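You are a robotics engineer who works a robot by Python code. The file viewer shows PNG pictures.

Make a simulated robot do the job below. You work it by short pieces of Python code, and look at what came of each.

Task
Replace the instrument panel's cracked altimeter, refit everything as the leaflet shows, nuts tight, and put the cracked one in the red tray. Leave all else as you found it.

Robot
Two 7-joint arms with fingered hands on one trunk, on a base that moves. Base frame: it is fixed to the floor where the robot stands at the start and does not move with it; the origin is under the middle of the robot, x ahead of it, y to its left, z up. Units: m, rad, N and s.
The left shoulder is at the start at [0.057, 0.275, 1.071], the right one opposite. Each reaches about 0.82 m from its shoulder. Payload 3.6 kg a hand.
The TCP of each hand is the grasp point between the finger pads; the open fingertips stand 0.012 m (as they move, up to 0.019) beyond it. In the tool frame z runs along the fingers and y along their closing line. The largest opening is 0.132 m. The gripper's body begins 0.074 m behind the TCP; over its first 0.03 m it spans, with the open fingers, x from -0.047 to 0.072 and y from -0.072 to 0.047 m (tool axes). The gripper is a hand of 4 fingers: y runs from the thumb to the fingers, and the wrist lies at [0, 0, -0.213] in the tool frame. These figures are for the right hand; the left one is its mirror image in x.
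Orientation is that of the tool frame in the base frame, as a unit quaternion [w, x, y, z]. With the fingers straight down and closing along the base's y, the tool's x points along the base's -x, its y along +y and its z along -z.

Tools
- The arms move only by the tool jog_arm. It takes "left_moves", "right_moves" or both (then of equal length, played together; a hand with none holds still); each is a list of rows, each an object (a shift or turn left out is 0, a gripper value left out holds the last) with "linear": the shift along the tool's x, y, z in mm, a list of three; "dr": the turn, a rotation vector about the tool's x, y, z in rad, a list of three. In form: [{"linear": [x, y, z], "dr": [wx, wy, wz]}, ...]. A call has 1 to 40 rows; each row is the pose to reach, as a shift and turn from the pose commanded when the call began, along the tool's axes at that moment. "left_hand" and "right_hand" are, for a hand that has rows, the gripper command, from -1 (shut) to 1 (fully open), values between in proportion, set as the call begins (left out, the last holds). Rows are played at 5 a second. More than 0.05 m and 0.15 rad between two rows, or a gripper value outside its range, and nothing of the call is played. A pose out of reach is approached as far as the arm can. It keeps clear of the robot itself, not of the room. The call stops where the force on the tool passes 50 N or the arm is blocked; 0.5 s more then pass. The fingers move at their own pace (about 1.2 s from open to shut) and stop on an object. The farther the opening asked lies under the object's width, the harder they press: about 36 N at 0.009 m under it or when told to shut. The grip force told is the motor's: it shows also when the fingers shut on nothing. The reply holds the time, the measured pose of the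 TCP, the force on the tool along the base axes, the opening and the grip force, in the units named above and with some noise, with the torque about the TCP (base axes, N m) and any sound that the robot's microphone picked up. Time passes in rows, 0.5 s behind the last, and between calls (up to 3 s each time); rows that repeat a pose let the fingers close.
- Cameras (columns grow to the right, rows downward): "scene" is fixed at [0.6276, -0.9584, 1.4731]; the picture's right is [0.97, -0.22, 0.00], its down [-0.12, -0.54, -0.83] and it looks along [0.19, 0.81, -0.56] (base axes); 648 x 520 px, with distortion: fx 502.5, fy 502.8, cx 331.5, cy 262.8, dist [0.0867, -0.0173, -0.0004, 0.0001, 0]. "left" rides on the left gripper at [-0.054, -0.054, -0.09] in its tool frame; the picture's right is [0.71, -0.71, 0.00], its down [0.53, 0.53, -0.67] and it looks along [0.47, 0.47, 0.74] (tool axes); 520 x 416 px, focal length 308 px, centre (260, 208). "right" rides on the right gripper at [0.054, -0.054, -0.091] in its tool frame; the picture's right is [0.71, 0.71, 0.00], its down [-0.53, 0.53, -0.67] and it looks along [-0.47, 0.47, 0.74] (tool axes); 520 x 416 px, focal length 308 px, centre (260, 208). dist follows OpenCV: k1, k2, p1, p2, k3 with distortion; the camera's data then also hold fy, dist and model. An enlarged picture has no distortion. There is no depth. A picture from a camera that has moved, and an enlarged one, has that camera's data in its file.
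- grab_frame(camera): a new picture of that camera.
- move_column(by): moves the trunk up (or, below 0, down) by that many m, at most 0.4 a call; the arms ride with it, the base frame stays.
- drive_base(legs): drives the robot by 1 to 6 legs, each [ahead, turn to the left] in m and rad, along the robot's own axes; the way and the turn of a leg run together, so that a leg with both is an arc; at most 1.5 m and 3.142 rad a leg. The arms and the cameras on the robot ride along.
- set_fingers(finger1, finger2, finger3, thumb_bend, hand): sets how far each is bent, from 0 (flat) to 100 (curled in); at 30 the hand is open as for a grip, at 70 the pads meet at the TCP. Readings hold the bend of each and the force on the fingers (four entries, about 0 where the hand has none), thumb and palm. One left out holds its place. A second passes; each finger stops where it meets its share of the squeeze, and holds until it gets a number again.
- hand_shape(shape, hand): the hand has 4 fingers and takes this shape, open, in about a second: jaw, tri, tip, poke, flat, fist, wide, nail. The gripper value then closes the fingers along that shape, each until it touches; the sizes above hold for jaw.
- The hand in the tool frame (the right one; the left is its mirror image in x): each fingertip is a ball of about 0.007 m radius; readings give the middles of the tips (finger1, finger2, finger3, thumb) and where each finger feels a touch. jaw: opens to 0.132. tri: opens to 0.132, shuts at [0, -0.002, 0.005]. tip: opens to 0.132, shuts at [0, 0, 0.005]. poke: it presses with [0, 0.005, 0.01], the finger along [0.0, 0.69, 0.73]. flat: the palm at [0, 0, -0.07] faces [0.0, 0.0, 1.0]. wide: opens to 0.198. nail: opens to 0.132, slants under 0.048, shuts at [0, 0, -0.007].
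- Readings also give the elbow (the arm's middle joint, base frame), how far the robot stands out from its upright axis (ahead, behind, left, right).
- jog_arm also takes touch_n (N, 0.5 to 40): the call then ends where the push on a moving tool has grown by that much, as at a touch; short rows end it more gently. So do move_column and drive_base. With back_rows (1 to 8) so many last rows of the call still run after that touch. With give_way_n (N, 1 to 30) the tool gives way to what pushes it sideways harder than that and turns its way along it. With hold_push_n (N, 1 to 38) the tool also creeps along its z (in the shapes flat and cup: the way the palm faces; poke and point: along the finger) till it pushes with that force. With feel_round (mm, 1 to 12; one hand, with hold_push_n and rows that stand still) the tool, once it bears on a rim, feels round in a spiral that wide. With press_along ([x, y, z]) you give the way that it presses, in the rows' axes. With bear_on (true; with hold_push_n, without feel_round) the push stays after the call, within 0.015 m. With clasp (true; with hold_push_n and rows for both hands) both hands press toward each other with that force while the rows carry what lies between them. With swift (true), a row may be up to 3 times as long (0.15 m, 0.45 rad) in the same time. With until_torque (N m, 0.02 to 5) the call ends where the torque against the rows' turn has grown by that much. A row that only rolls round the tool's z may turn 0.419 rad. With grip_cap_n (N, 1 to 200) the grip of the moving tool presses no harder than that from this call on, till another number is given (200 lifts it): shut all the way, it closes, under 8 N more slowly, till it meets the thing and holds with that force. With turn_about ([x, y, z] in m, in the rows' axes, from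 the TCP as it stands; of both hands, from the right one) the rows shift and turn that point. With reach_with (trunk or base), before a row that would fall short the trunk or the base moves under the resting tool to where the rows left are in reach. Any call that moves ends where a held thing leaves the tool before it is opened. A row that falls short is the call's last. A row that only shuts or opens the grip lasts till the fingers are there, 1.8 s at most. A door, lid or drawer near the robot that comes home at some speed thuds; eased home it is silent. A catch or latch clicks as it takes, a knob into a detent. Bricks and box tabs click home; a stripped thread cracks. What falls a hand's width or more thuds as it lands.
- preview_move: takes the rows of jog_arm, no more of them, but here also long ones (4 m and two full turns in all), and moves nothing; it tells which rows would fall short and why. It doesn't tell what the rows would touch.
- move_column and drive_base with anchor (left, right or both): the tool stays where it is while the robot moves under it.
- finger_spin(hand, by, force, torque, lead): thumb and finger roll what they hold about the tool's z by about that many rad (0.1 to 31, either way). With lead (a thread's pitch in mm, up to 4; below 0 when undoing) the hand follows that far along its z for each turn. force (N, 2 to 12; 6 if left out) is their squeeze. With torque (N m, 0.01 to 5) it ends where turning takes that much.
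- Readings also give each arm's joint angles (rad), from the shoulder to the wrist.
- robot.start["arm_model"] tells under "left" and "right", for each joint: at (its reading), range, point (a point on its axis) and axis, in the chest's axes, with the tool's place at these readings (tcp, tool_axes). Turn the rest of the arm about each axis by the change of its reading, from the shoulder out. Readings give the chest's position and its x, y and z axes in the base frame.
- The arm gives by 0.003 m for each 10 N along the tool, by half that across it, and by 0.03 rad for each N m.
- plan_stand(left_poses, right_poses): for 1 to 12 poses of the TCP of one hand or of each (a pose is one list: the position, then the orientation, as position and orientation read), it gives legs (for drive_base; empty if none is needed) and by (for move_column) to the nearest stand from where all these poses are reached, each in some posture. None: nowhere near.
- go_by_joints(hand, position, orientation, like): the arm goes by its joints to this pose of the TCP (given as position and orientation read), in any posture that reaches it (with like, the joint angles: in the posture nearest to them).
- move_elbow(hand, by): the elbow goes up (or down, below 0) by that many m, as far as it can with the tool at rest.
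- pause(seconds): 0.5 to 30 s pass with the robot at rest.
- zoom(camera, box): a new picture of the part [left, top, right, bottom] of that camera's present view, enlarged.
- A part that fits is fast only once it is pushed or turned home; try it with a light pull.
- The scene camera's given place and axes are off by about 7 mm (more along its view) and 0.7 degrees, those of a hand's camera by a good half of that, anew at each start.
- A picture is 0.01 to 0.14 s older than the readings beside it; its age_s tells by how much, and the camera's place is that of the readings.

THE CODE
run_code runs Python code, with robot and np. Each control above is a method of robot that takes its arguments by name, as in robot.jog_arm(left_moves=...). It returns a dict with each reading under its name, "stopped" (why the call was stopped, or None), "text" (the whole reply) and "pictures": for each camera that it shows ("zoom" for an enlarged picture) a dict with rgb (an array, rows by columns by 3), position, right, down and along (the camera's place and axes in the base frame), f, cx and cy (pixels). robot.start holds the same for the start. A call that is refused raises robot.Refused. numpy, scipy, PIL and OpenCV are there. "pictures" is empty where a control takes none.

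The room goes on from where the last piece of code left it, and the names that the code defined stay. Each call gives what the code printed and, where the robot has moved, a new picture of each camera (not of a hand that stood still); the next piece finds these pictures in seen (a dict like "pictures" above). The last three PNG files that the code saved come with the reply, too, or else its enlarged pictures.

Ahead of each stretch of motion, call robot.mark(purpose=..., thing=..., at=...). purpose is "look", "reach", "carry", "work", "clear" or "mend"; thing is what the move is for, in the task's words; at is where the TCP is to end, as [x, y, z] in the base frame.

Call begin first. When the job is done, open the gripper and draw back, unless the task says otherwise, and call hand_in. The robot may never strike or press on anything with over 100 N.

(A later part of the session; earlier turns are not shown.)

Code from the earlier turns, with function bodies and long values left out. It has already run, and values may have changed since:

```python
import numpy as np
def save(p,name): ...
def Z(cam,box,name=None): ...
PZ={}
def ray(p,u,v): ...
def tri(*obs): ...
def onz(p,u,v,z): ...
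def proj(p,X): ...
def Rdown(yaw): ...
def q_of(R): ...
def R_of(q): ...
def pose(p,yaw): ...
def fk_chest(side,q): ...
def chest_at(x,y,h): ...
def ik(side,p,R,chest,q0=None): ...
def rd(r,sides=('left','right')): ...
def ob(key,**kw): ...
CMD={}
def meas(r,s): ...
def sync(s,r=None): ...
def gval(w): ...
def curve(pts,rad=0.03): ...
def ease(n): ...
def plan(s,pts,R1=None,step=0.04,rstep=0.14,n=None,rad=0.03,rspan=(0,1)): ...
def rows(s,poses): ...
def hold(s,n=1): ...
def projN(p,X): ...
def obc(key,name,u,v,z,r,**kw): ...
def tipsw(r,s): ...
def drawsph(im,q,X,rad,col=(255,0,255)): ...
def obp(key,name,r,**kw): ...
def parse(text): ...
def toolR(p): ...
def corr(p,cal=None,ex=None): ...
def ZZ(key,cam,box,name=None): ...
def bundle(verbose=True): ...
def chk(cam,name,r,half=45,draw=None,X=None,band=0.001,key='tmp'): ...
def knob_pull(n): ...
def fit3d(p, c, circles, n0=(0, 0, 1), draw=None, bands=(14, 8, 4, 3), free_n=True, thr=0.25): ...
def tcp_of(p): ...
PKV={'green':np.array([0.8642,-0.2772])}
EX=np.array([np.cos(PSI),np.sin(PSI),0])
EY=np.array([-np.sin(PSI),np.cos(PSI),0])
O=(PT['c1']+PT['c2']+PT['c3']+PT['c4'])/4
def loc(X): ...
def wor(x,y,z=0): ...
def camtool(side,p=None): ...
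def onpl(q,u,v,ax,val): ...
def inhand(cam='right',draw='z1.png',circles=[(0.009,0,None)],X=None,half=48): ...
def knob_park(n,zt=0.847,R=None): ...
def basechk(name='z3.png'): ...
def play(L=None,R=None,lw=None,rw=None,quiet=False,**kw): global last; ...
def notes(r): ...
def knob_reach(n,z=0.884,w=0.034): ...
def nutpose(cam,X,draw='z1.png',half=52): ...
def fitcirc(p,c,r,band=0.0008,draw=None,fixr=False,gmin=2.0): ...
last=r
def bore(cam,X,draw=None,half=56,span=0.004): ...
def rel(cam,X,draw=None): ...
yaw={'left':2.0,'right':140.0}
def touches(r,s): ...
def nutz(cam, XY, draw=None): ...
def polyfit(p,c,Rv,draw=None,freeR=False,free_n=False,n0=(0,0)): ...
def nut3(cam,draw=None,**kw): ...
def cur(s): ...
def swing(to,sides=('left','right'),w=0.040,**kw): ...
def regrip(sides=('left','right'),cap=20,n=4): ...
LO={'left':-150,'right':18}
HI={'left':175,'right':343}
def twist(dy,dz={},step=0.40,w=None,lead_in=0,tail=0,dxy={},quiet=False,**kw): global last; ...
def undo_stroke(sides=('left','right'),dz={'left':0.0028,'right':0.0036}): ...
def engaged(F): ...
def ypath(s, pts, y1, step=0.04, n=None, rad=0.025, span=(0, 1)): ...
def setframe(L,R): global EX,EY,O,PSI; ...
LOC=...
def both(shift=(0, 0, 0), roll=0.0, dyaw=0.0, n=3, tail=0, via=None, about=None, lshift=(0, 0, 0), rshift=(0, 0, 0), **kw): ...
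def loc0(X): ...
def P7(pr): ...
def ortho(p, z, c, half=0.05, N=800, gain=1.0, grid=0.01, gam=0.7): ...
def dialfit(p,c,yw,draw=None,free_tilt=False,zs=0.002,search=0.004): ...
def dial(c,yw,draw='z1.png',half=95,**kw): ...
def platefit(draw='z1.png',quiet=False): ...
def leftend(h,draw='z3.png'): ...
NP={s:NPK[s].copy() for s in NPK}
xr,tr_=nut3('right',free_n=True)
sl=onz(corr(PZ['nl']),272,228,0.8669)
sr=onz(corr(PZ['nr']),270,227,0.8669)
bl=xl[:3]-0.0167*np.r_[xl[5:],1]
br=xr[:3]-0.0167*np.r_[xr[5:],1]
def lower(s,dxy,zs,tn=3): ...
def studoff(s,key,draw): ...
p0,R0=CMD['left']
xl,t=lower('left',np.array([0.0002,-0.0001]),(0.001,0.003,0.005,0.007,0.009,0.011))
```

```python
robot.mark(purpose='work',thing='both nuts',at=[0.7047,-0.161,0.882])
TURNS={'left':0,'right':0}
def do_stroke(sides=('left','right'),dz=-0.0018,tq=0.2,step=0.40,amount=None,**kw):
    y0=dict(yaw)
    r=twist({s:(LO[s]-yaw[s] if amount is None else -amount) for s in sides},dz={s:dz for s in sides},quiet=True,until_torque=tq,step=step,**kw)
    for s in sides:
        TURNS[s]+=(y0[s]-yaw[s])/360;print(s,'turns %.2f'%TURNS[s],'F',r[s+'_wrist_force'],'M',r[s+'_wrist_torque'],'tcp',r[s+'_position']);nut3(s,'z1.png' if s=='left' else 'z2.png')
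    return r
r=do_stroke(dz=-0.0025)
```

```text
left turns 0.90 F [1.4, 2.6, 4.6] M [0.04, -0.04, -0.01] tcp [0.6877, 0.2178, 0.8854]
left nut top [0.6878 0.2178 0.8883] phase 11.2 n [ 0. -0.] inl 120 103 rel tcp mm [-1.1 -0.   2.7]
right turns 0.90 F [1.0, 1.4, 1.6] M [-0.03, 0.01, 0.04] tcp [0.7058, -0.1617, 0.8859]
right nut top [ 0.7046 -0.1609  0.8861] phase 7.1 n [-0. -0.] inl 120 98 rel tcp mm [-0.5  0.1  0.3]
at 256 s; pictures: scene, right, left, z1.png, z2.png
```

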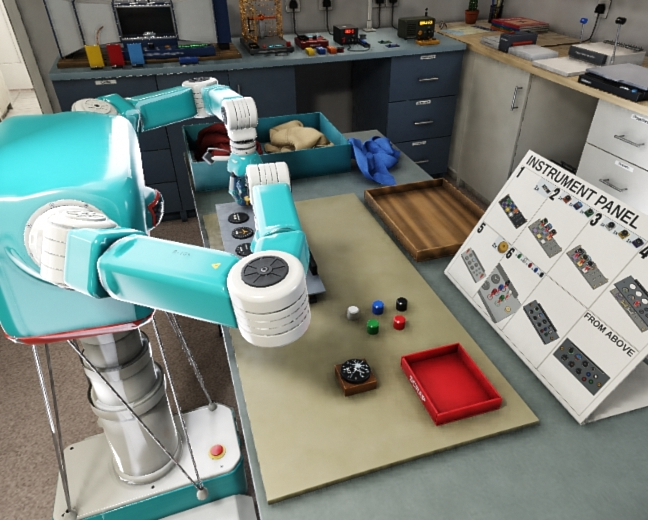

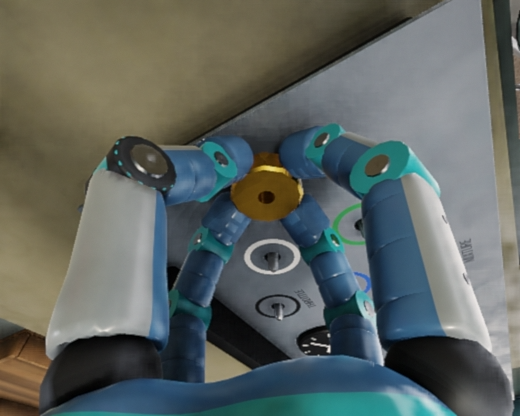

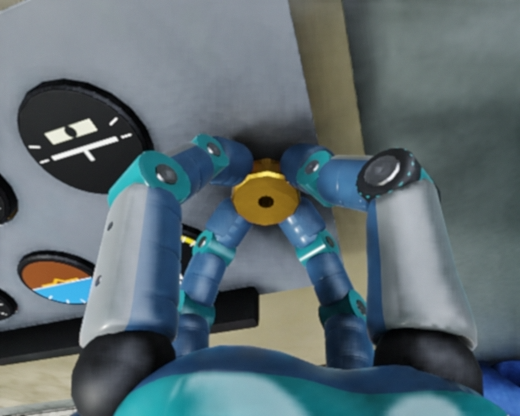

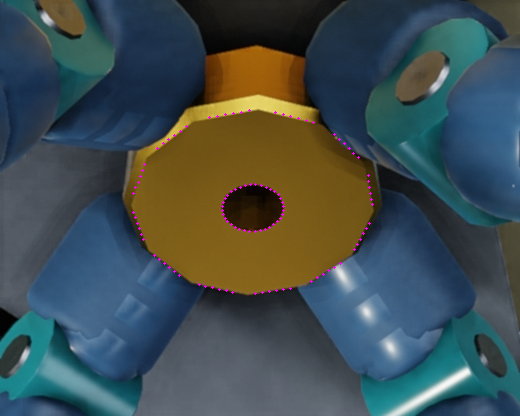

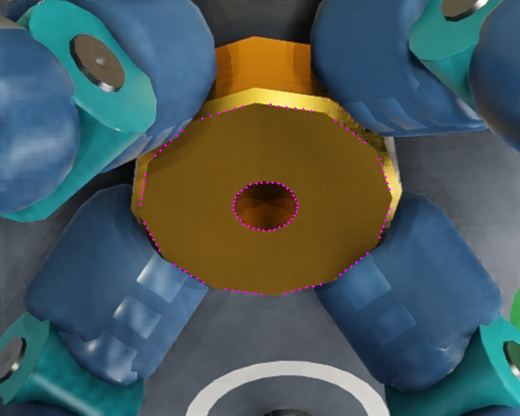

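```python
ZOFF={'left':-0.0015,'right':0.0}
for i in range(2):
    swing(HI,quiet=True);regrip()
    r=do_stroke(dz=-0.0016)
    if r['stopped']:break
```

```text
left nut top [0.6885 0.2188 0.8877] phase 12.9 n [ 0. -0.] inl 120 107 rel tcp mm [0.4 0.5 3.2]
right nut top [ 0.7041 -0.1607  0.8855] phase 7.3 n [-0.  0.] inl 120 104 rel tcp mm [-0.2  0.6  2.2]
left turns 1.81 F [-0.7, -0.3, 2.5] M [0.03, -0.03, 0.0] tcp [0.6869, 0.2192, 0.8848]
left nut top [0.6888 0.2193 0.8868] phase 17.1 n [ 0. -0.] inl 120 105 rel tcp mm [ 0.4 -0.2  1.6]
right turns 1.81 F [1.3, -1.4, -0.7] M [-0.03, 0.01, 0.02] tcp [0.7054, -0.1619, 0.8855]
right nut top [ 0.7047 -0.1613  0.8855] phase 8.9 n [-0.  0.] inl 119 99 rel tcp mm [ 0.3 -0.2  0.4]
left nut top [0.6881 0.2182 0.8874] phase 17.6 n [ 0. -0.] inl 120 106 rel tcp mm [-0.9  0.5  1.2]
right nut top [ 0.7041 -0.1609  0.8853] phase 9.2 n [-0.  0.] inl 120 104 rel tcp mm [ 0.  -0.2 -0.2]
left turns 2.71 F [1.8, -1.3, 0.5] M [0.0, -0.03, 0.03] tcp [0.6863, 0.2185, 0.8828]
left nut top [0.6879 0.2189 0.8856] phase 20.2 n [-0. -0.] inl 120 102 rel tcp mm [0.6 0.4 2.5]
right turns 2.71 F [0.5, 0.4, 1.3] M [-0.02, -0.01, 0.02] tcp [0.7047, -0.162, 0.8833]
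right nut top [ 0.7051 -0.1622  0.884 ] phase 10.2 n [-0.  0.] inl 120 96 rel tcp mm [ 0.1 -0.4  0.8]
at 277 s; pictures: scene, z1.png, z2.png
```

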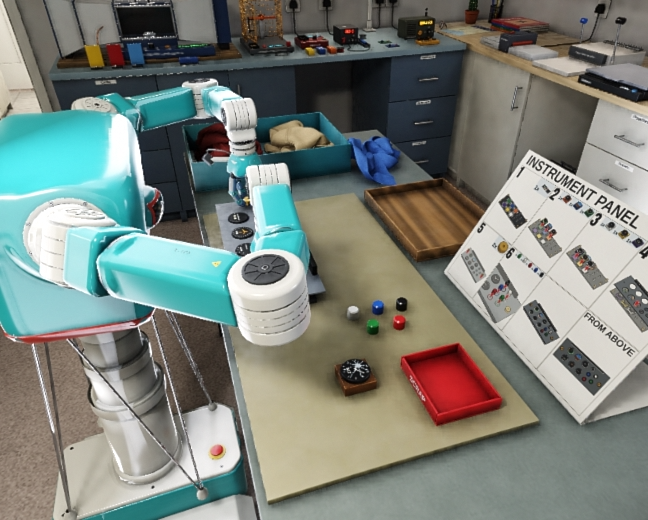

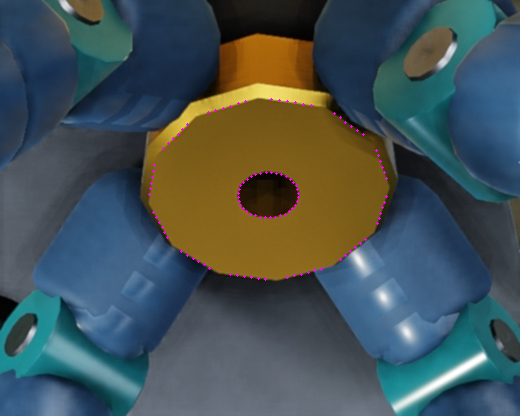

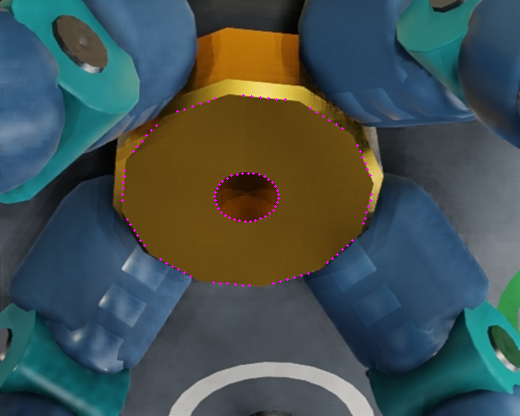

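```python
swing(HI,quiet=True);regrip(cap=14)
r=do_stroke(dz=-0.0012,tq=0.13,step=0.26)
```

```text
left nut top [0.6871 0.2187 0.8858] phase 19.9 n [ 0. -0.] inl 120 106 rel tcp mm [ 0.2 -0.4  1.5]
right nut top [ 0.7036 -0.1611  0.8838] phase 10.6 n [-0. -0.] inl 120 106 rel tcp mm [-0.3  0.9 -0.1]
left turns 3.61 F [0.3, -1.2, -0.4] M [-0.05, -0.01, 0.06] tcp [0.6872, 0.2187, 0.8817]
left nut top [0.6876 0.2185 0.884 ] phase 21.9 n [ 0. -0.] inl 120 103 rel tcp mm [ 0.1 -0.2  1.9]
right turns 3.61 F [0.4, -1.1, 0.0] M [0.0, 0.01, 0.03] tcp [0.7061, -0.1599, 0.8828]
right nut top [ 0.7054 -0.1611  0.8832] phase 11.2 n [-0.  0.] inl 113 99 rel tcp mm [-0.4 -1.1  0.5]
at 289 s; pictures: scene, z1.png, z2.png
```

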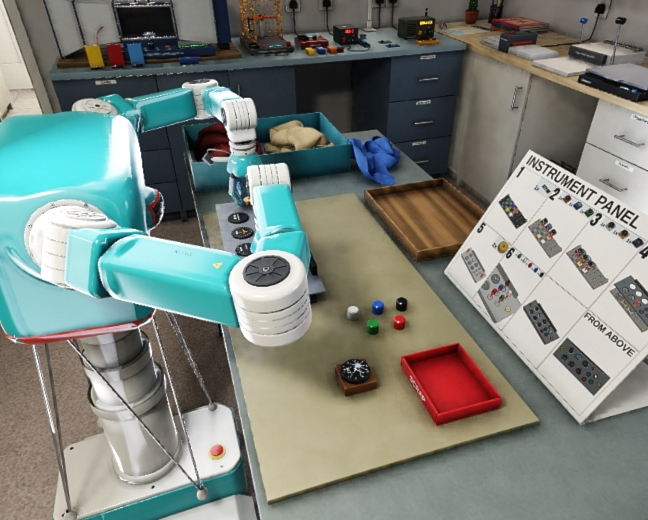

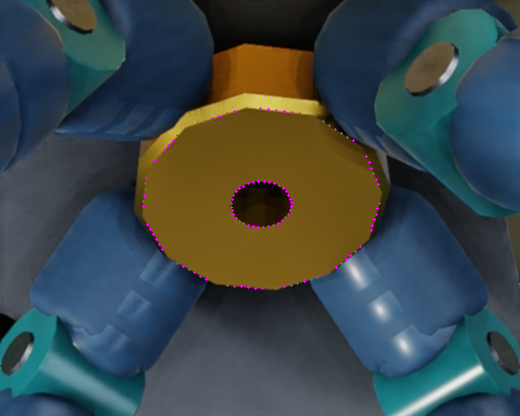

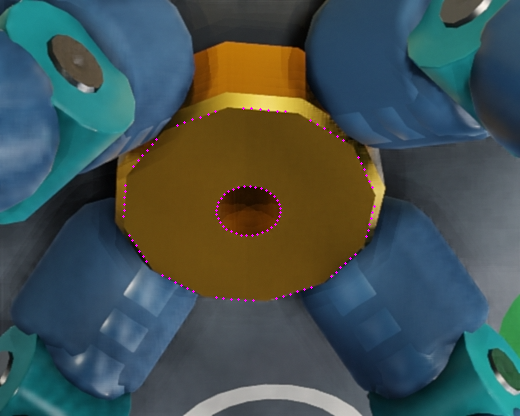

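```python
ZOFF={'left':-0.001,'right':0.0005}
swing({'left':90,'right':258},quiet=True);regrip(cap=20)
r=do_stroke(dz=-0.0005,tq=0.12,step=0.14,amount=235)
print(r['stopped'],yaw)
```

```text
left nut top [0.6887 0.219  0.8854] phase 22.1 n [-0.  0.] inl 120 108 rel tcp mm [ 1.  -0.6  1. ]
right nut top [ 0.7042 -0.1604  0.8836] phase 12.0 n [0. 0.] inl 120 102 rel tcp mm [ 1.1  1.4 -1.1]
left p [0.6883 0.2185 0.8827] yaw -105.85 z-axis [-0.0016 -0.0012 -1.    ] F [-0.6, -1.0, 1.9] M [0.03, -0.03, 0.02] w 0.0236 gf 20.4 ff [18.2, 19.0, 17.9, 0.0, 18.3, 0.1]
right p [ 0.7076 -0.1607  0.8813] yaw 62.52 z-axis [-0.0027  0.0007 -1.    ] F [2.0, -1.0, 1.1] M [0.0, -0.02, 0.05] w 0.0243 gf 19.9 ff [17.5, 17.4, 17.8, 0.1, 17.6, 0.0]
t 301.0 stopped stopped in row 27 (right hand): the torque grew by the amount asked; the commanded pose is now the measured one
left turns 4.16 F [-0.6, -1.0, 1.9] M [0.03, -0.03, 0.02] tcp [0.6883, 0.2185, 0.8827]
left nut top [0.6889 0.219  0.8846] phase 4.1 n [ 0. -0.] inl 120 99 rel tcp mm [ 0.1 -0.1  1.3]
right turns 4.15 F [2.0, -1.0, 1.1] M [0.0, -0.02, 0.05] tcp [0.7076, -0.1607, 0.8813]
right nut top [ 0.7062 -0.1612  0.8825] phase 23.5 n [ 0. -0.] inl 120 108 rel tcp mm [-0.1 -0.9  0.8]
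stopped in row 27 (right hand): the torque grew by the amount asked; the commanded pose is now the measured one {'left': np.float64(-105.84781446152515), 'right': np.float64(62.51691775507522)}
at 301 s; pictures: scene, right, left, z1.png, z2.png
```

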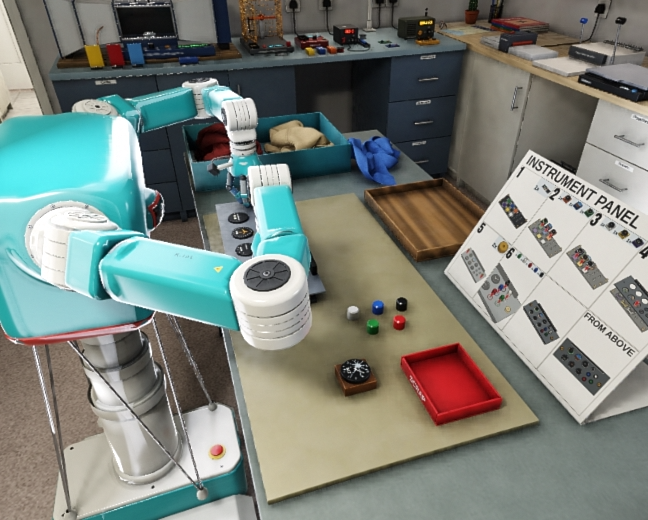

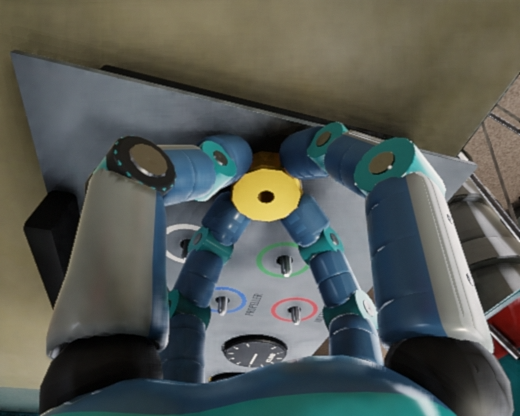

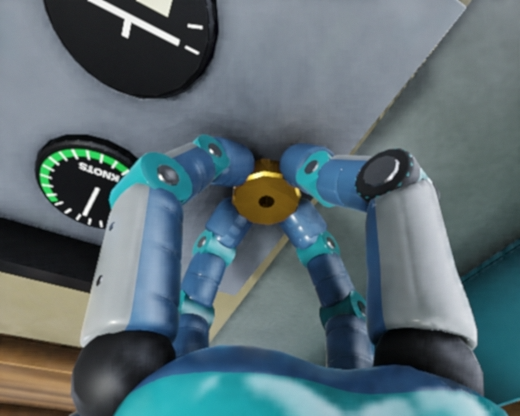

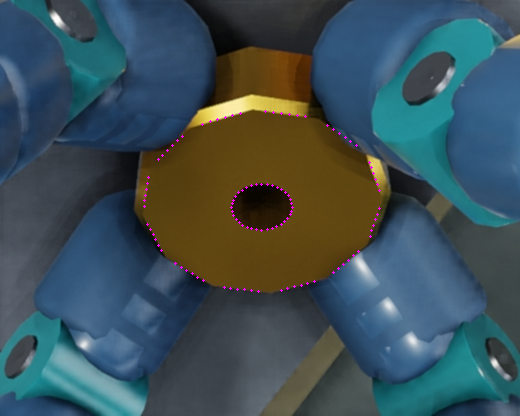

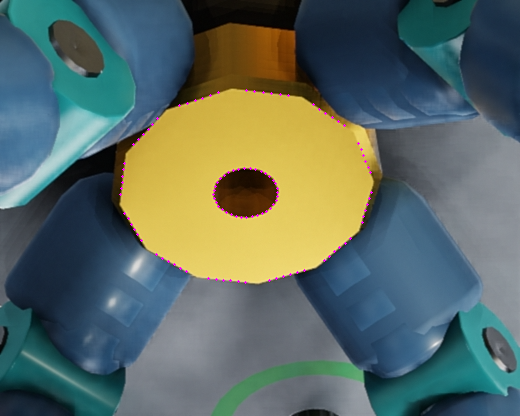

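```python
r=do_stroke(dz=0,tq=0.35,step=0.06,amount=14)
print(r['stopped'],yaw);rd(r)
```

```text
left turns 4.19 F [-1.1, 0.1, 4.1] M [0.01, 0.0, 0.21] tcp [0.6884, 0.2186, 0.8826]
left nut top [0.6888 0.2186 0.8836] phase 23.0 n [ 0. -0.] inl 120 103 rel tcp mm [ 0.1 -0.1  1.3]
right turns 4.19 F [2.4, -0.4, 0.3] M [0.0, -0.01, 0.29] tcp [0.7074, -0.1608, 0.8814]
right nut top [ 0.7063 -0.1614  0.8825] phase 13.8 n [-0. -0.] inl 120 106 rel tcp mm [-0.3 -0.7  0.5]
None {'left': np.float64(-119.84781446152515), 'right': np.float64(48.51691775507522)}
left p [0.6884 0.2186 0.8826] yaw -119.33 z-axis [-0.0017 -0.001  -1.    ] F [-1.1, 0.1, 4.1] M [0.01, 0.0, 0.21] w 0.0236 gf 20.3 ff [19.1, 19.5, 18.8, 0.0, 19.8, 0.1]
right p [ 0.7074 -0.1608  0.8814] yaw 49.13 z-axis [-0.0043  0.0046 -1.    ] F [2.4, -0.4, 0.3] M [0.0, -0.01, 0.29] w 0.0243 gf 19.6 ff [18.2, 18.4, 19.2, 0.1, 18.9, 0.1]
t 303.5 stopped None
at 303 s; pictures: scene, right, left, z1.png, z2.png
```

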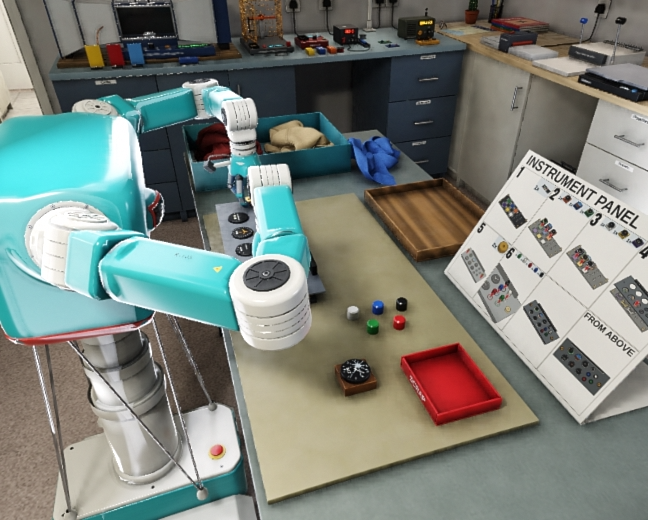

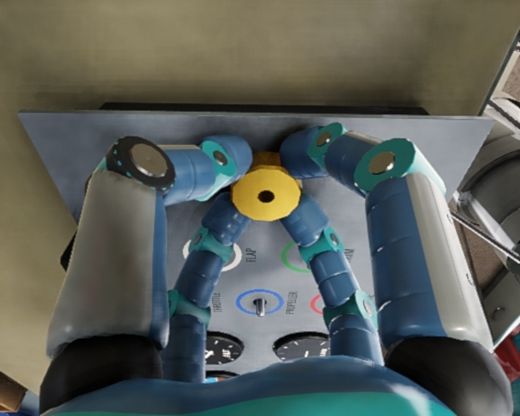

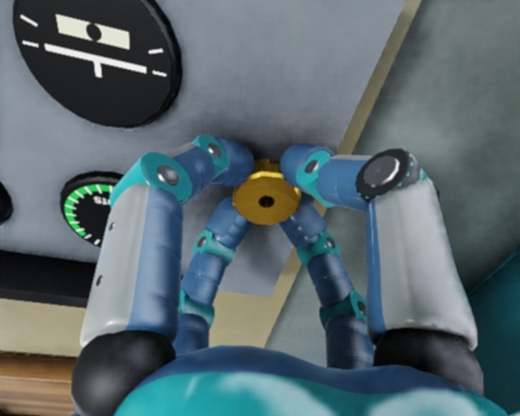

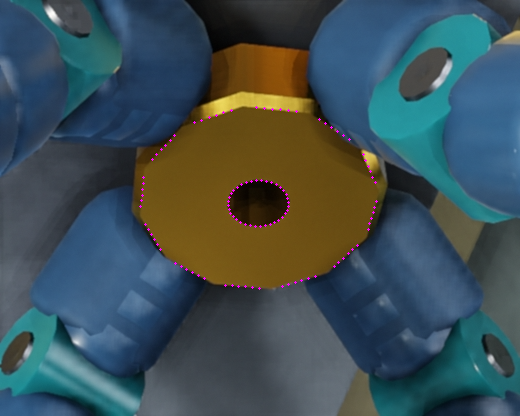

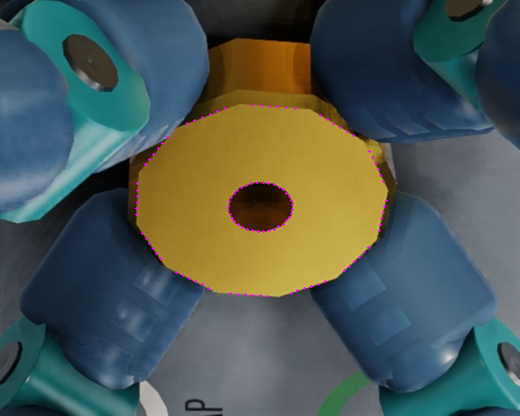

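```python
r=twist({'left':-17,'right':-13},step=0.05,until_torque=0.33)
nut3('left','z1.png');nut3('right','z2.png');print(yaw)
```

```text
left p [0.6883 0.2186 0.8827] yaw -136.21 z-axis [-0.0007  0.0019 -1.    ] F [-0.1, 2.5, 2.6] M [0.0, -0.01, 0.38] w 0.0237 gf 20.8 ff [19.2, 20.1, 20.4, 0.0, 20.2, 0.0]
right p [ 0.7073 -0.1607  0.8814] yaw 36.25 z-axis [-0.0025  0.0013 -1.    ] F [0.3, -4.2, 0.5] M [-0.02, -0.03, 0.38] w 0.0248 gf 20.0 ff [19.8, 18.5, 19.2, 0.0, 20.2, 0.0]
t 305.6 stopped None
left nut top [0.6886 0.219  0.8842] phase 8.4 n [ 0. -0.] inl 120 100 rel tcp mm [-0.   0.   1.3]
right nut top [ 0.7057 -0.1613  0.8827] phase 2.0 n [-0. -0.] inl 120 104 rel tcp mm [-0.5 -0.8  0.5]
{'left': np.float64(-136.84781446152516), 'right': np.float64(35.51691775507522)}
at 306 s; pictures: scene, right, left, z1.png, z2.png
```

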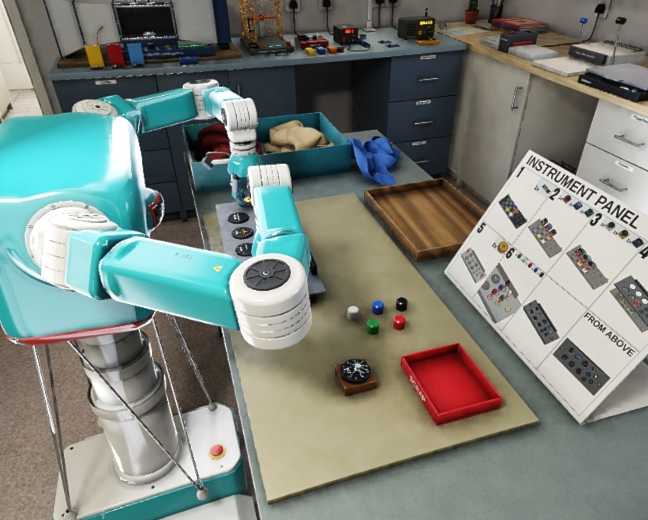

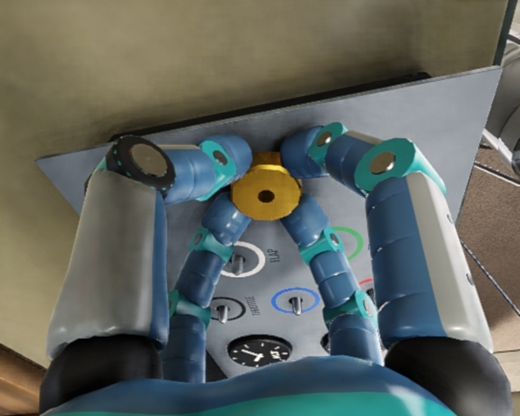

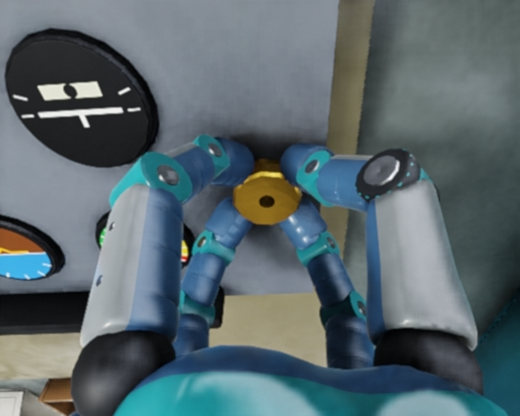

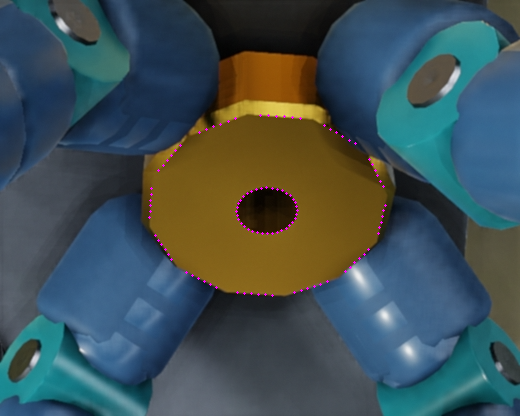

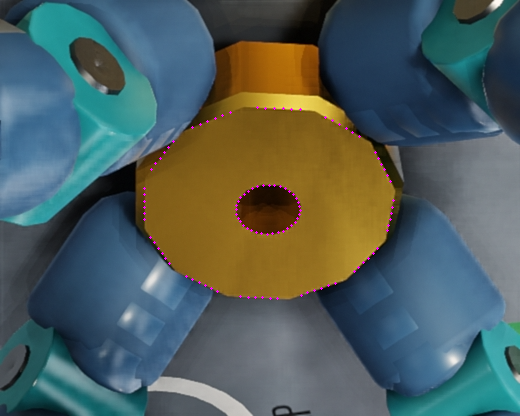

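```python
for k,X in(('l9',[0.6881,0.2197,0.8845]),('l7',[0.676,0.2169,0.8841]),('l4',[0.676,0.2168,0.885])):
    c,_,_=fitcirc(PZ[k],onz(corr(PZ[k]),253,258,0.8845) if k=='l9' else X,0.00325,band=0.001);x,inl=polyfit(PZ[k],c,0.0130);print(k,x[:3],np.degrees(x[3])%30,inl)
r=twist({'left':-11,'right':-11},step=0.05,until_torque=0.25)
nut3('left','z1.png');nut3('right','z2.png');print(yaw)
```

```text
l9 [0.6888 0.2189 0.885 ] 29.96195591722721 98
l7 [0.6762 0.2169 0.8843] 3.7378835384578224 108
l4 [0.6761 0.2168 0.8851] 4.3014073554470516 107
left p [0.6881 0.2189 0.8829] yaw -146.76 z-axis [-0.0013 -0.0025 -1.    ] F [-0.2, -0.3, 0.4] M [-0.02, -0.04, 0.48] w 0.0236 gf 20.3 ff [19.2, 21.2, 21.8, 0.0, 18.6, 0.1]
right p [ 0.7067 -0.1622  0.8821] yaw 24.96 z-axis [-0.0039 -0.0009 -1.    ] F [-1.3, -2.4, 0.0] M [0.01, 0.0, 0.13] w 0.0249 gf 19.6 ff [18.6, 17.3, 17.4, 0.0, 16.6, 0.0]
t 307.3 stopped None
left nut top [0.6886 0.2188 0.8846] phase 0.3 n [-0. -0.] inl 120 102 rel tcp mm [ 0.2 -0.2  1.2]
right nut top [ 0.7057 -0.1617  0.8827] phase 1.4 n [-0. -0.] inl 120 99 rel tcp mm [-0.6  0.1  0.5]
{'left': np.float64(-147.84781446152516), 'right': np.float64(24.51691775507522)}
at 307 s; pictures: scene, right, left, z1.png, z2.png
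```

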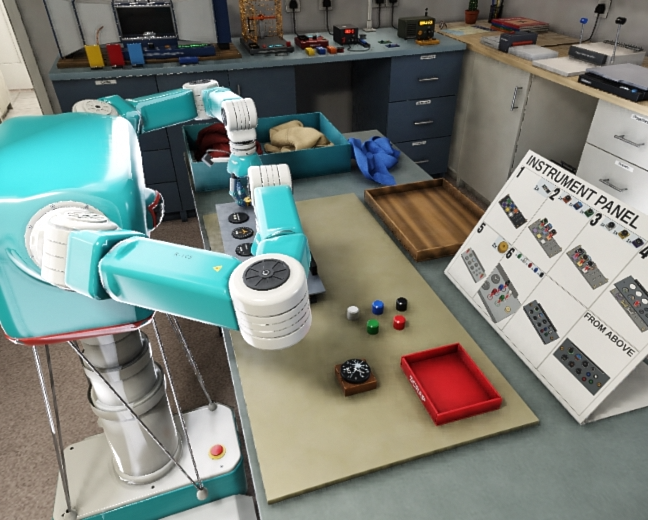

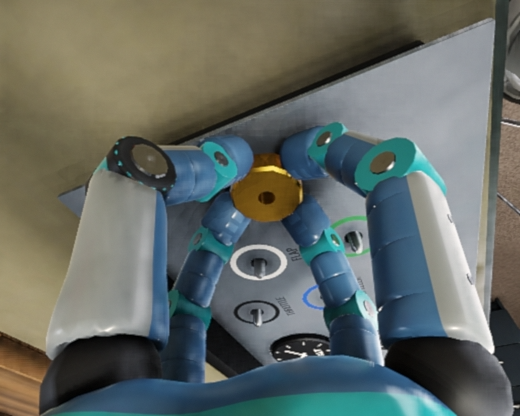

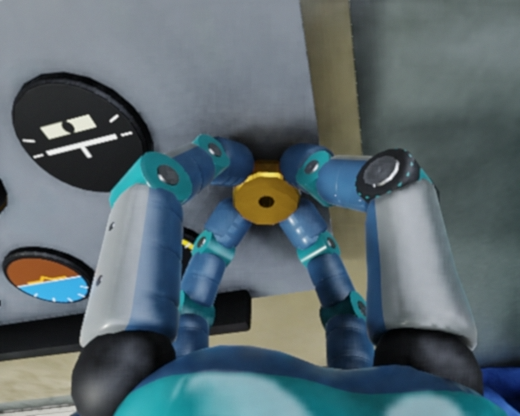

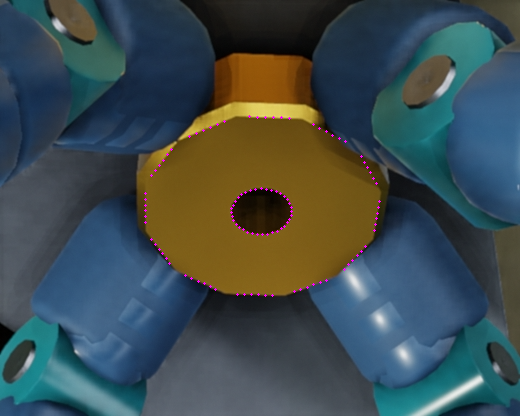

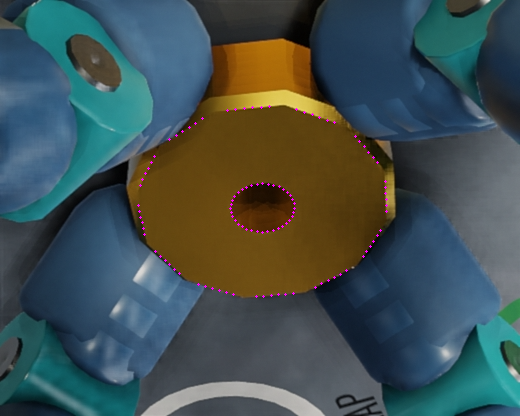

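```python
p=ZZ('s15','scene',[335,285,415,349])
KP={}
for n,g in dict(white=(0.842,-0.2255),green=PKV['green'],red=PKV['red'],blue=PKV['blue'],black=PKV['black']).items():
    best=None
    for dx in(-.002,0,.002):
        for dy in(-.002,0,.002):
            try:o=fitcirc(p,[g[0]+dx,g[1]+dy,0.8505],0.009,band=0.001,gmin=1.5)
            except Exception:continue
            sc=o[2]-abs(o[1]-0.009)*60000
            if best is None or sc>best[0]:best=(sc,o)
    KP[n]=best[1][0];print(n,best[1],(KP[n][:2]-g)*1000)
setframe(NP['left'],NP['right'])
def knob_fetch(n,lead=2,L=None,yw=140,zup=0.925,**kw):
    k=KP[n];p0=CMD['right'][0]
    robot.mark(purpose='reach',thing=n+' knob',at=[float(k[0]),float(k[1]),0.849])
    P=hold('right',lead)+ypath('right',[(p0[0],p0[1],zup),(k[0],k[1]+0.001,zup),(k[0],k[1]+0.001,0.8515)],yw,span=(0.1,0.85))
    r=play(R=P,L=L,rw=kw.pop('rw',0.036),**kw);yaw['right']=yw
    return inhand(X=KP[n])
pl=CMD['left'][0]
PL=hold('left',2)+plan('left',[(pl[0],pl[1],0.95),(0.66,0.30,1.02)],n=12,rad=0.04)
c,nn,t=knob_fetch('green',L=PL,lw=0.06,rw=0.038)
```

```text
white (array([ 0.8405, -0.2271,  0.8505]), np.float64(0.009089851420656964), np.int64(86)) [-1.4863 -1.6243]
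green (array([ 0.8661, -0.2743,  0.8505]), np.float64(0.009010298505989193), np.int64(103)) [1.9395 2.875 ]
red (array([ 0.9182, -0.2739,  0.8505]), np.float64(0.009024824250215013), np.int64(99)) [2.3932 0.8752]
blue (array([ 0.8926, -0.2222,  0.8505]), np.float64(0.00902936406748978), np.int64(95)) [1.7007 2.655 ]
black (array([ 0.9416, -0.223 ,  0.8505]), np.float64(0.009012311767253874), np.int64(78)) [2.748  3.1177]
panel [0.6995 0.0287 0.8669] 2.569576008927202 0.3809415915702762
left meas-cmd mm [-2.5  0.5 -2.7] rot mrad [ 1.4 -0.2 -3.1]
right meas-cmd mm [-0.7 -0.9 -0.4] rot mrad [-3.2 -3.1 -4.2]
left p [0.6575 0.3005 1.0173] yaw -147.84 z-axis [-0.0019 -0.0006 -1.    ] F [-0.3, 0.0, 0.9] M [0.01, -0.01, 0.02] w 0.0598 gf 0.0 ff [0.1, 0.0, 0.0, 0.0, 0.1, 0.0]
right p [ 0.8654 -0.2742  0.8511] yaw 139.76 z-axis [ 0.0031 -0.0033 -1.    ] F [0.0, 0.2, -0.9] M [0.0, -0.01, 0.03] w 0.0381 gf 0.1 ff [0.0, 0.1, 0.0, 0.0, 0.0, 0.0]
t 313.4 stopped None
top [ 0.8645 -0.2763  0.8523] rel tcp mm [-0.7 -2.1  1.1] axis [ 0.0006 -0.0025  1.    ] tilt deg 0.1 inl 109
at 313 s; pictures: scene, right, left, z1.png
```

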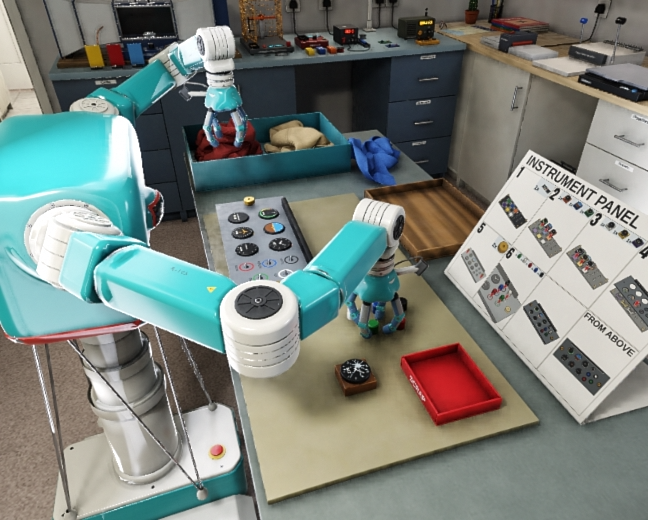

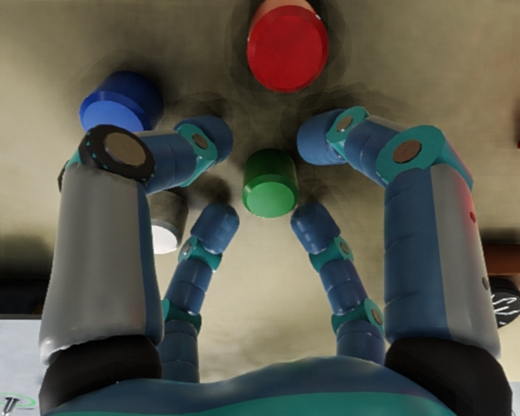

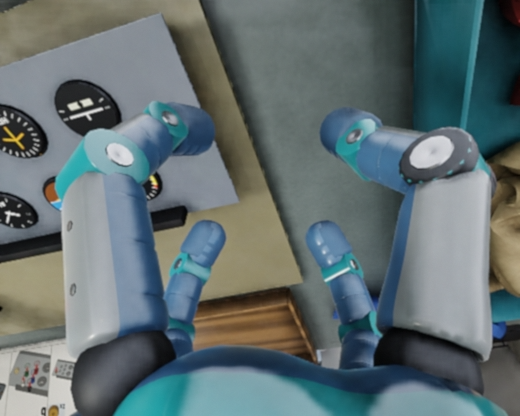

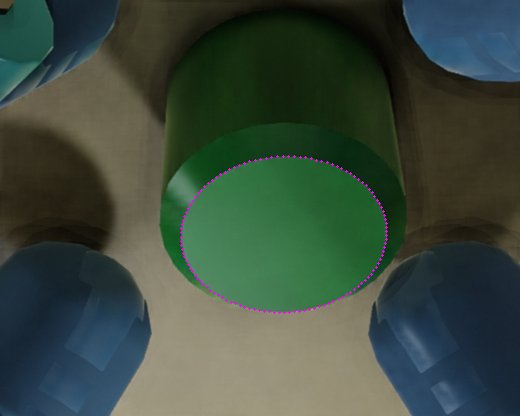

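```python
for n in KP:KP[n]=KP[n]+[-0.001,-0.002,0.0015]
def knob_grip(c,t):
    dv=c-t+[0,0,-0.0018];dv[:2]=np.sign(dv[:2])*np.maximum(np.abs(dv[:2])-0.0007,0)
    r=play(R=[(CMD['right'][0]+dv,CMD['right'][1])]*5,rw=0,grip_cap_n=15,quiet=True);touches(r,'right')
    return inhand(draw=None)
def knob_carry(n,c,t,yw=140,ztop=0.9012):
    sft=wor(*LOC[n]);tg=np.r_[sft[:2],ztop]-(c-t)+[0,0.001,0];p0=CMD['right'][0]
    robot.mark(purpose='carry',thing=n+' knob',at=[float(sft[0]),float(sft[1]),0.886])
    r=play(R=ypath('right',[(p0[0],p0[1],0.935),(tg[0],tg[1],0.935),tg],yw),quiet=True);yaw['right']=yw
    c,nn,t=inhand(draw='z1.png',X=cur('right')+[0,0,0.0015]);b=c-0.019*nn
    print('bottom',(loc(b)*1000).round(1),'shaft',np.array(LOC[n])*1000)
    ZZ('kv','right',[190,20,340,170],'z2.png');return b
c,nn,t=knob_grip(c,t)
b=knob_carry('green',c,t)
```

```text
right touch [[0.0103, -0.0004, 0.005], [-0.0006, 0.0133, 0.0053], [-0.011, 0.0002, 0.0045], [0.0005, -0.0086, 0.0059]] tips [[0.0142, 0.0007, 0.0042], [0.0006, 0.0165, 0.004], [-0.0155, 0.0008, 0.0047], [0.0002, -0.0118, 0.0051]]
top [ 0.8646 -0.2775  0.8517] rel tcp mm [-0.7 -1.8  2.6] axis [0.0149 0.0062 0.9999] tilt deg 0.9 inl 112
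top [ 0.6775 -0.1092  0.8988] rel tcp mm [-0.6 -1.7  2.7] axis [ 0.0218 -0.0032  0.9998] tilt deg 1.3 inl 108
bottom [ -28.6 -136.6   12.9] shaft [ -28.6 -136.1]
at 318 s; pictures: scene, right, z1.png, z2.png
```

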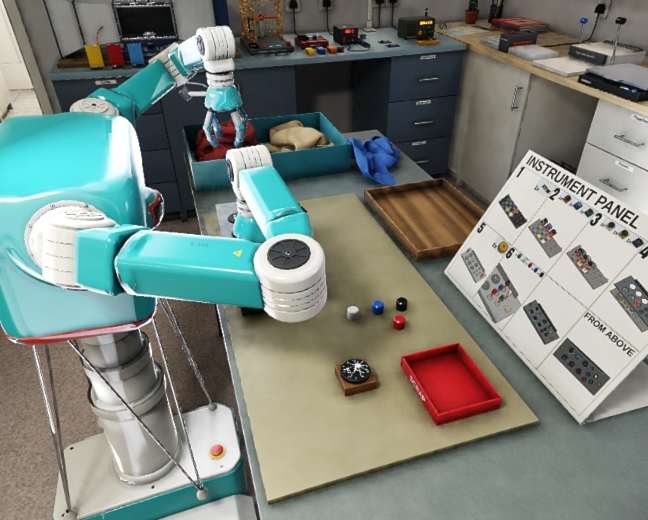

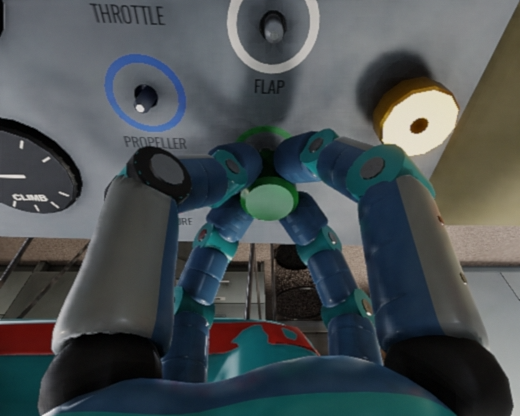

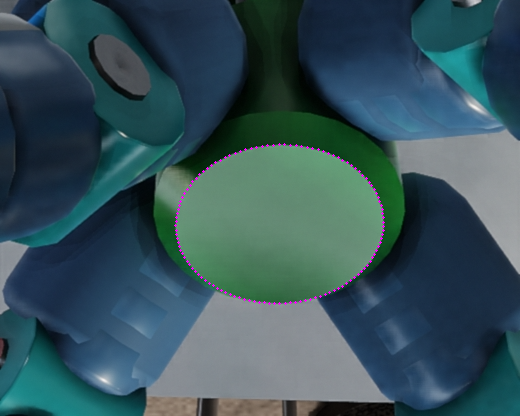

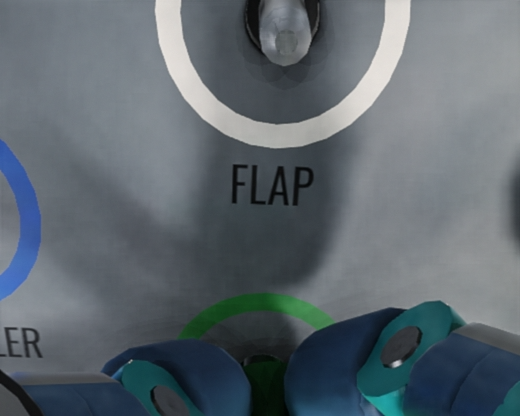

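```python
w=loc(onz(corr(PZ['kv']),285,42,0.8767));print(w*1000,np.array(LOC['white'])*1000)
e=(np.array(LOC['green'])+w[:2]-np.array(LOC['white']))-loc(b)[:2];print('needed',e*1000)
def knob_down(e,tn=4,dist=0.016):
    e=np.where(np.abs(e)<0.0008,0,np.sign(e)*np.maximum(np.abs(e)-0.0007,0.0003));dv=e[0]*EX+e[1]*EY;p0,R0=CMD['right']
    zs=np.arange(0.001,dist+0.0011,0.0025)
    r=play(R=[(p0+dv-[0,0,z],R0) for z in zs],touch_n=tn)
    c,nn,t=inhand(draw='z1.png',X=cur('right')+[0,0,0.002]);print('top loc',(loc(c)*1000).round(1));return r,c,nn,t
r,c,nn,t=knob_down(e)
```

```text
[  23.3814 -135.6573    9.8   ] [  23.4 -136.1]
needed [-0.0469  0.9865]
right meas-cmd mm [2.5 0.4 1.7] rot mrad [ 1.9 -0.7  2.1]
right p [ 0.6803 -0.105   0.8843] yaw 140.12 z-axis [ 0.0007  0.0019 -1.    ] F [0.7, -0.8, 2.7] M [0.02, -0.05, 0.02] w 0.0169 gf 15.1 ff [14.5, 14.2, 14.0, 0.1, 14.5, 0.1]
t 319.7 stopped stopped in row 7 (right hand): the force on the tool changed by as much as was asked; the commanded pose now lies on the row's line, as far along as the tool got
  NOTE ['heard: snap']
top [ 0.6783 -0.1069  0.8873] rel tcp mm [-0.8 -1.7  2.8] axis [ 0.0037 -0.001   1.    ] tilt deg 0.2 inl 101
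top loc [ -27.3 -134.5   20.4]
at 320 s; pictures: scene, right, z1.png
```

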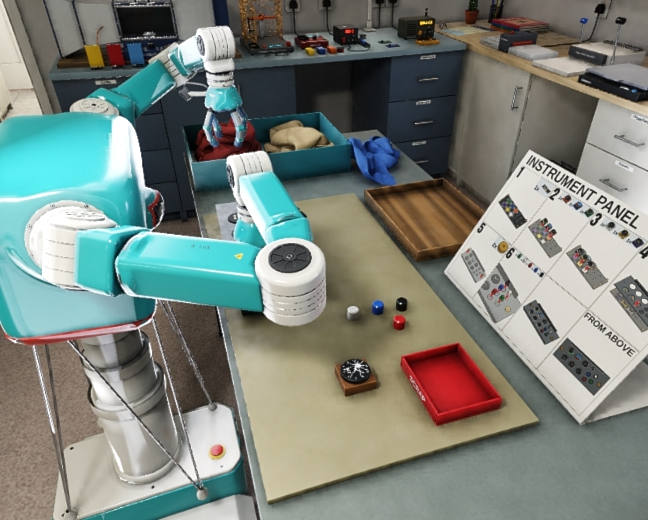

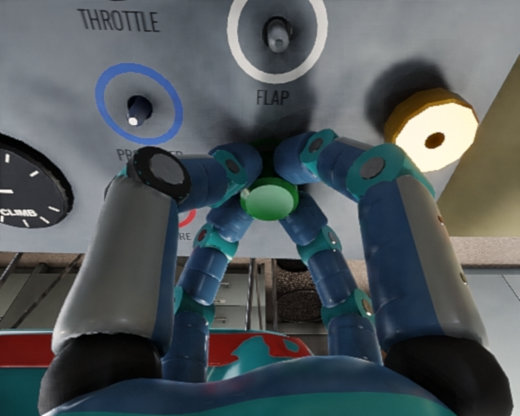

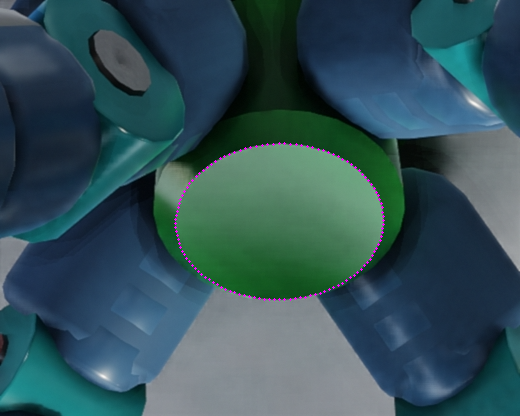

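```python
def knob_check(n,up=0.0024):
    p0,R0=CMD['right'];robot.mark(purpose='work',thing=n+' knob',at=[float(a) for a in p0])
    f0=last['right_wrist_force'][2]
    r=play(R=[(p0+[0,0,z],R0) for z in np.linspace(up/4,up,4)]+[(p0+[0,0,up],R0)]*2,touch_n=float(max(2.5,f0+1.8)),quiet=True)
    print('pull',r.get('right_mean force',r['right_wrist_force']),r['stopped'] is not None,'pop' in r['text'])
    c,nn,t=inhand(draw='z1.png',X=cur('right')+[0,0,0.002]);print('top loc',(loc(c)*1000).round(1));return r,c
r,c=knob_check('green')
```

```text
right p [ 0.6802 -0.105   0.8845] yaw 140.12 z-axis [-0.0012  0.0026 -1.    ] F [0.9, -0.5, 1.3] M [0.02, -0.05, -0.01] w 0.0166 gf 15.0 ff [14.4, 13.4, 13.9, 0.1, 13.6, 0.0]
t 321.1 stopped stopped in row 5 (right hand): the force on the tool changed by as much as was asked; the commanded pose now lies on the row's line, as far along as the tool got
pull [0.9, -0.5, 1.3] True False
top [ 0.6783 -0.1069  0.8873] rel tcp mm [-0.7 -1.7  2.7] axis [0.003  0.0002 1.    ] tilt deg 0.2 inl 104
top loc [ -27.3 -134.5   20.4]
at 321 s; pictures: scene, z1.png
```

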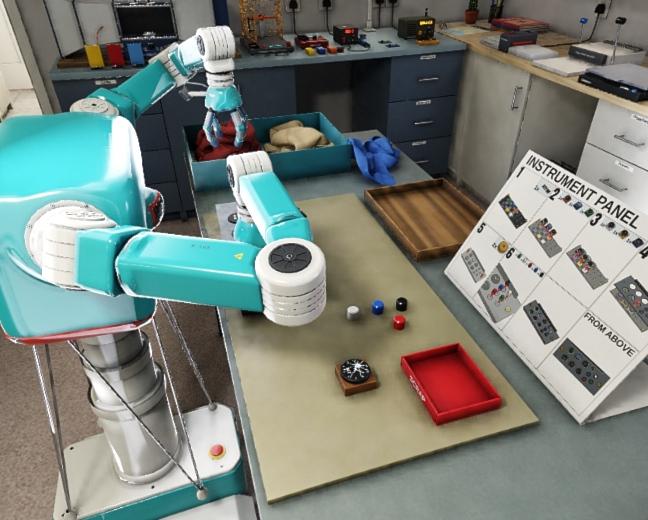

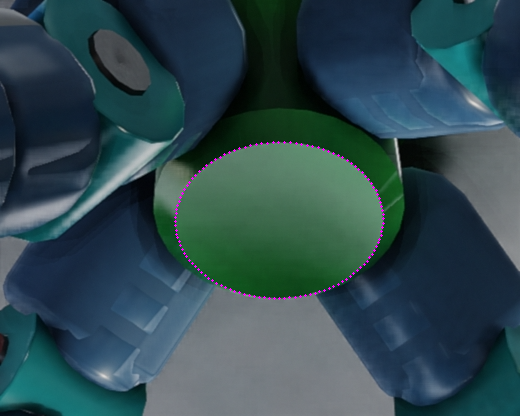

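```python
O=O+0.0007*EX+0.001*EY
c,nn,t=knob_fetch('white',zup=0.932,rw=0.036)
if np.linalg.norm((c-t)[:2])<0.004:
    c,nn,t=knob_grip(c,t);b=knob_carry('white',c,t)
    ZZ('kv2','right',[90,0,340,200],'z3.png')
```

```text
right meas-cmd mm [ 0.3  0.5 -1. ] rot mrad [2.6 1.2 2.1]
right p [ 0.8398 -0.2276  0.8505] yaw 140.12 z-axis [-0.0012  0.0026 -1.    ] F [-0.5, -0.6, -0.6] M [0.0, -0.03, 0.01] w 0.0371 gf 0.0 ff [0.1, 0.1, 0.1, 0.1, 0.0, 0.0]
t 324.7 stopped None
top [ 0.8407 -0.2287  0.8505] rel tcp mm [ 1.8 -0.8 -0.4] axis [ 0.0209 -0.0042  0.9998] tilt deg 1.2 inl 104
right touch [[0.0114, -0.0001, 0.0054], [0.0009, 0.0105, 0.0062], [-0.0097, 0.0006, 0.005], [0.0, -0.0121, 0.0052]] tips [[0.0144, 0.0005, 0.0052], [-0.0004, 0.0144, 0.0046], [-0.0147, -0.0002, 0.0054], [0.0001, -0.0144, 0.0031]]
top [ 0.8403 -0.2298  0.852 ] rel tcp mm [ 1.7 -0.1  1.9] axis [ 0.0042 -0.024   0.9997] tilt deg 1.4 inl 110
top [ 0.7259 -0.1043  0.8995] rel tcp mm [ 1.6 -0.   1.6] axis [ 0.0094 -0.0252  0.9996] tilt deg 1.5 inl 94
bottom [  19.5 -134.5   13.6] shaft [  23.4 -136.1]
at 328 s; pictures: scene, right, z1.png, z2.png, z3.png
```

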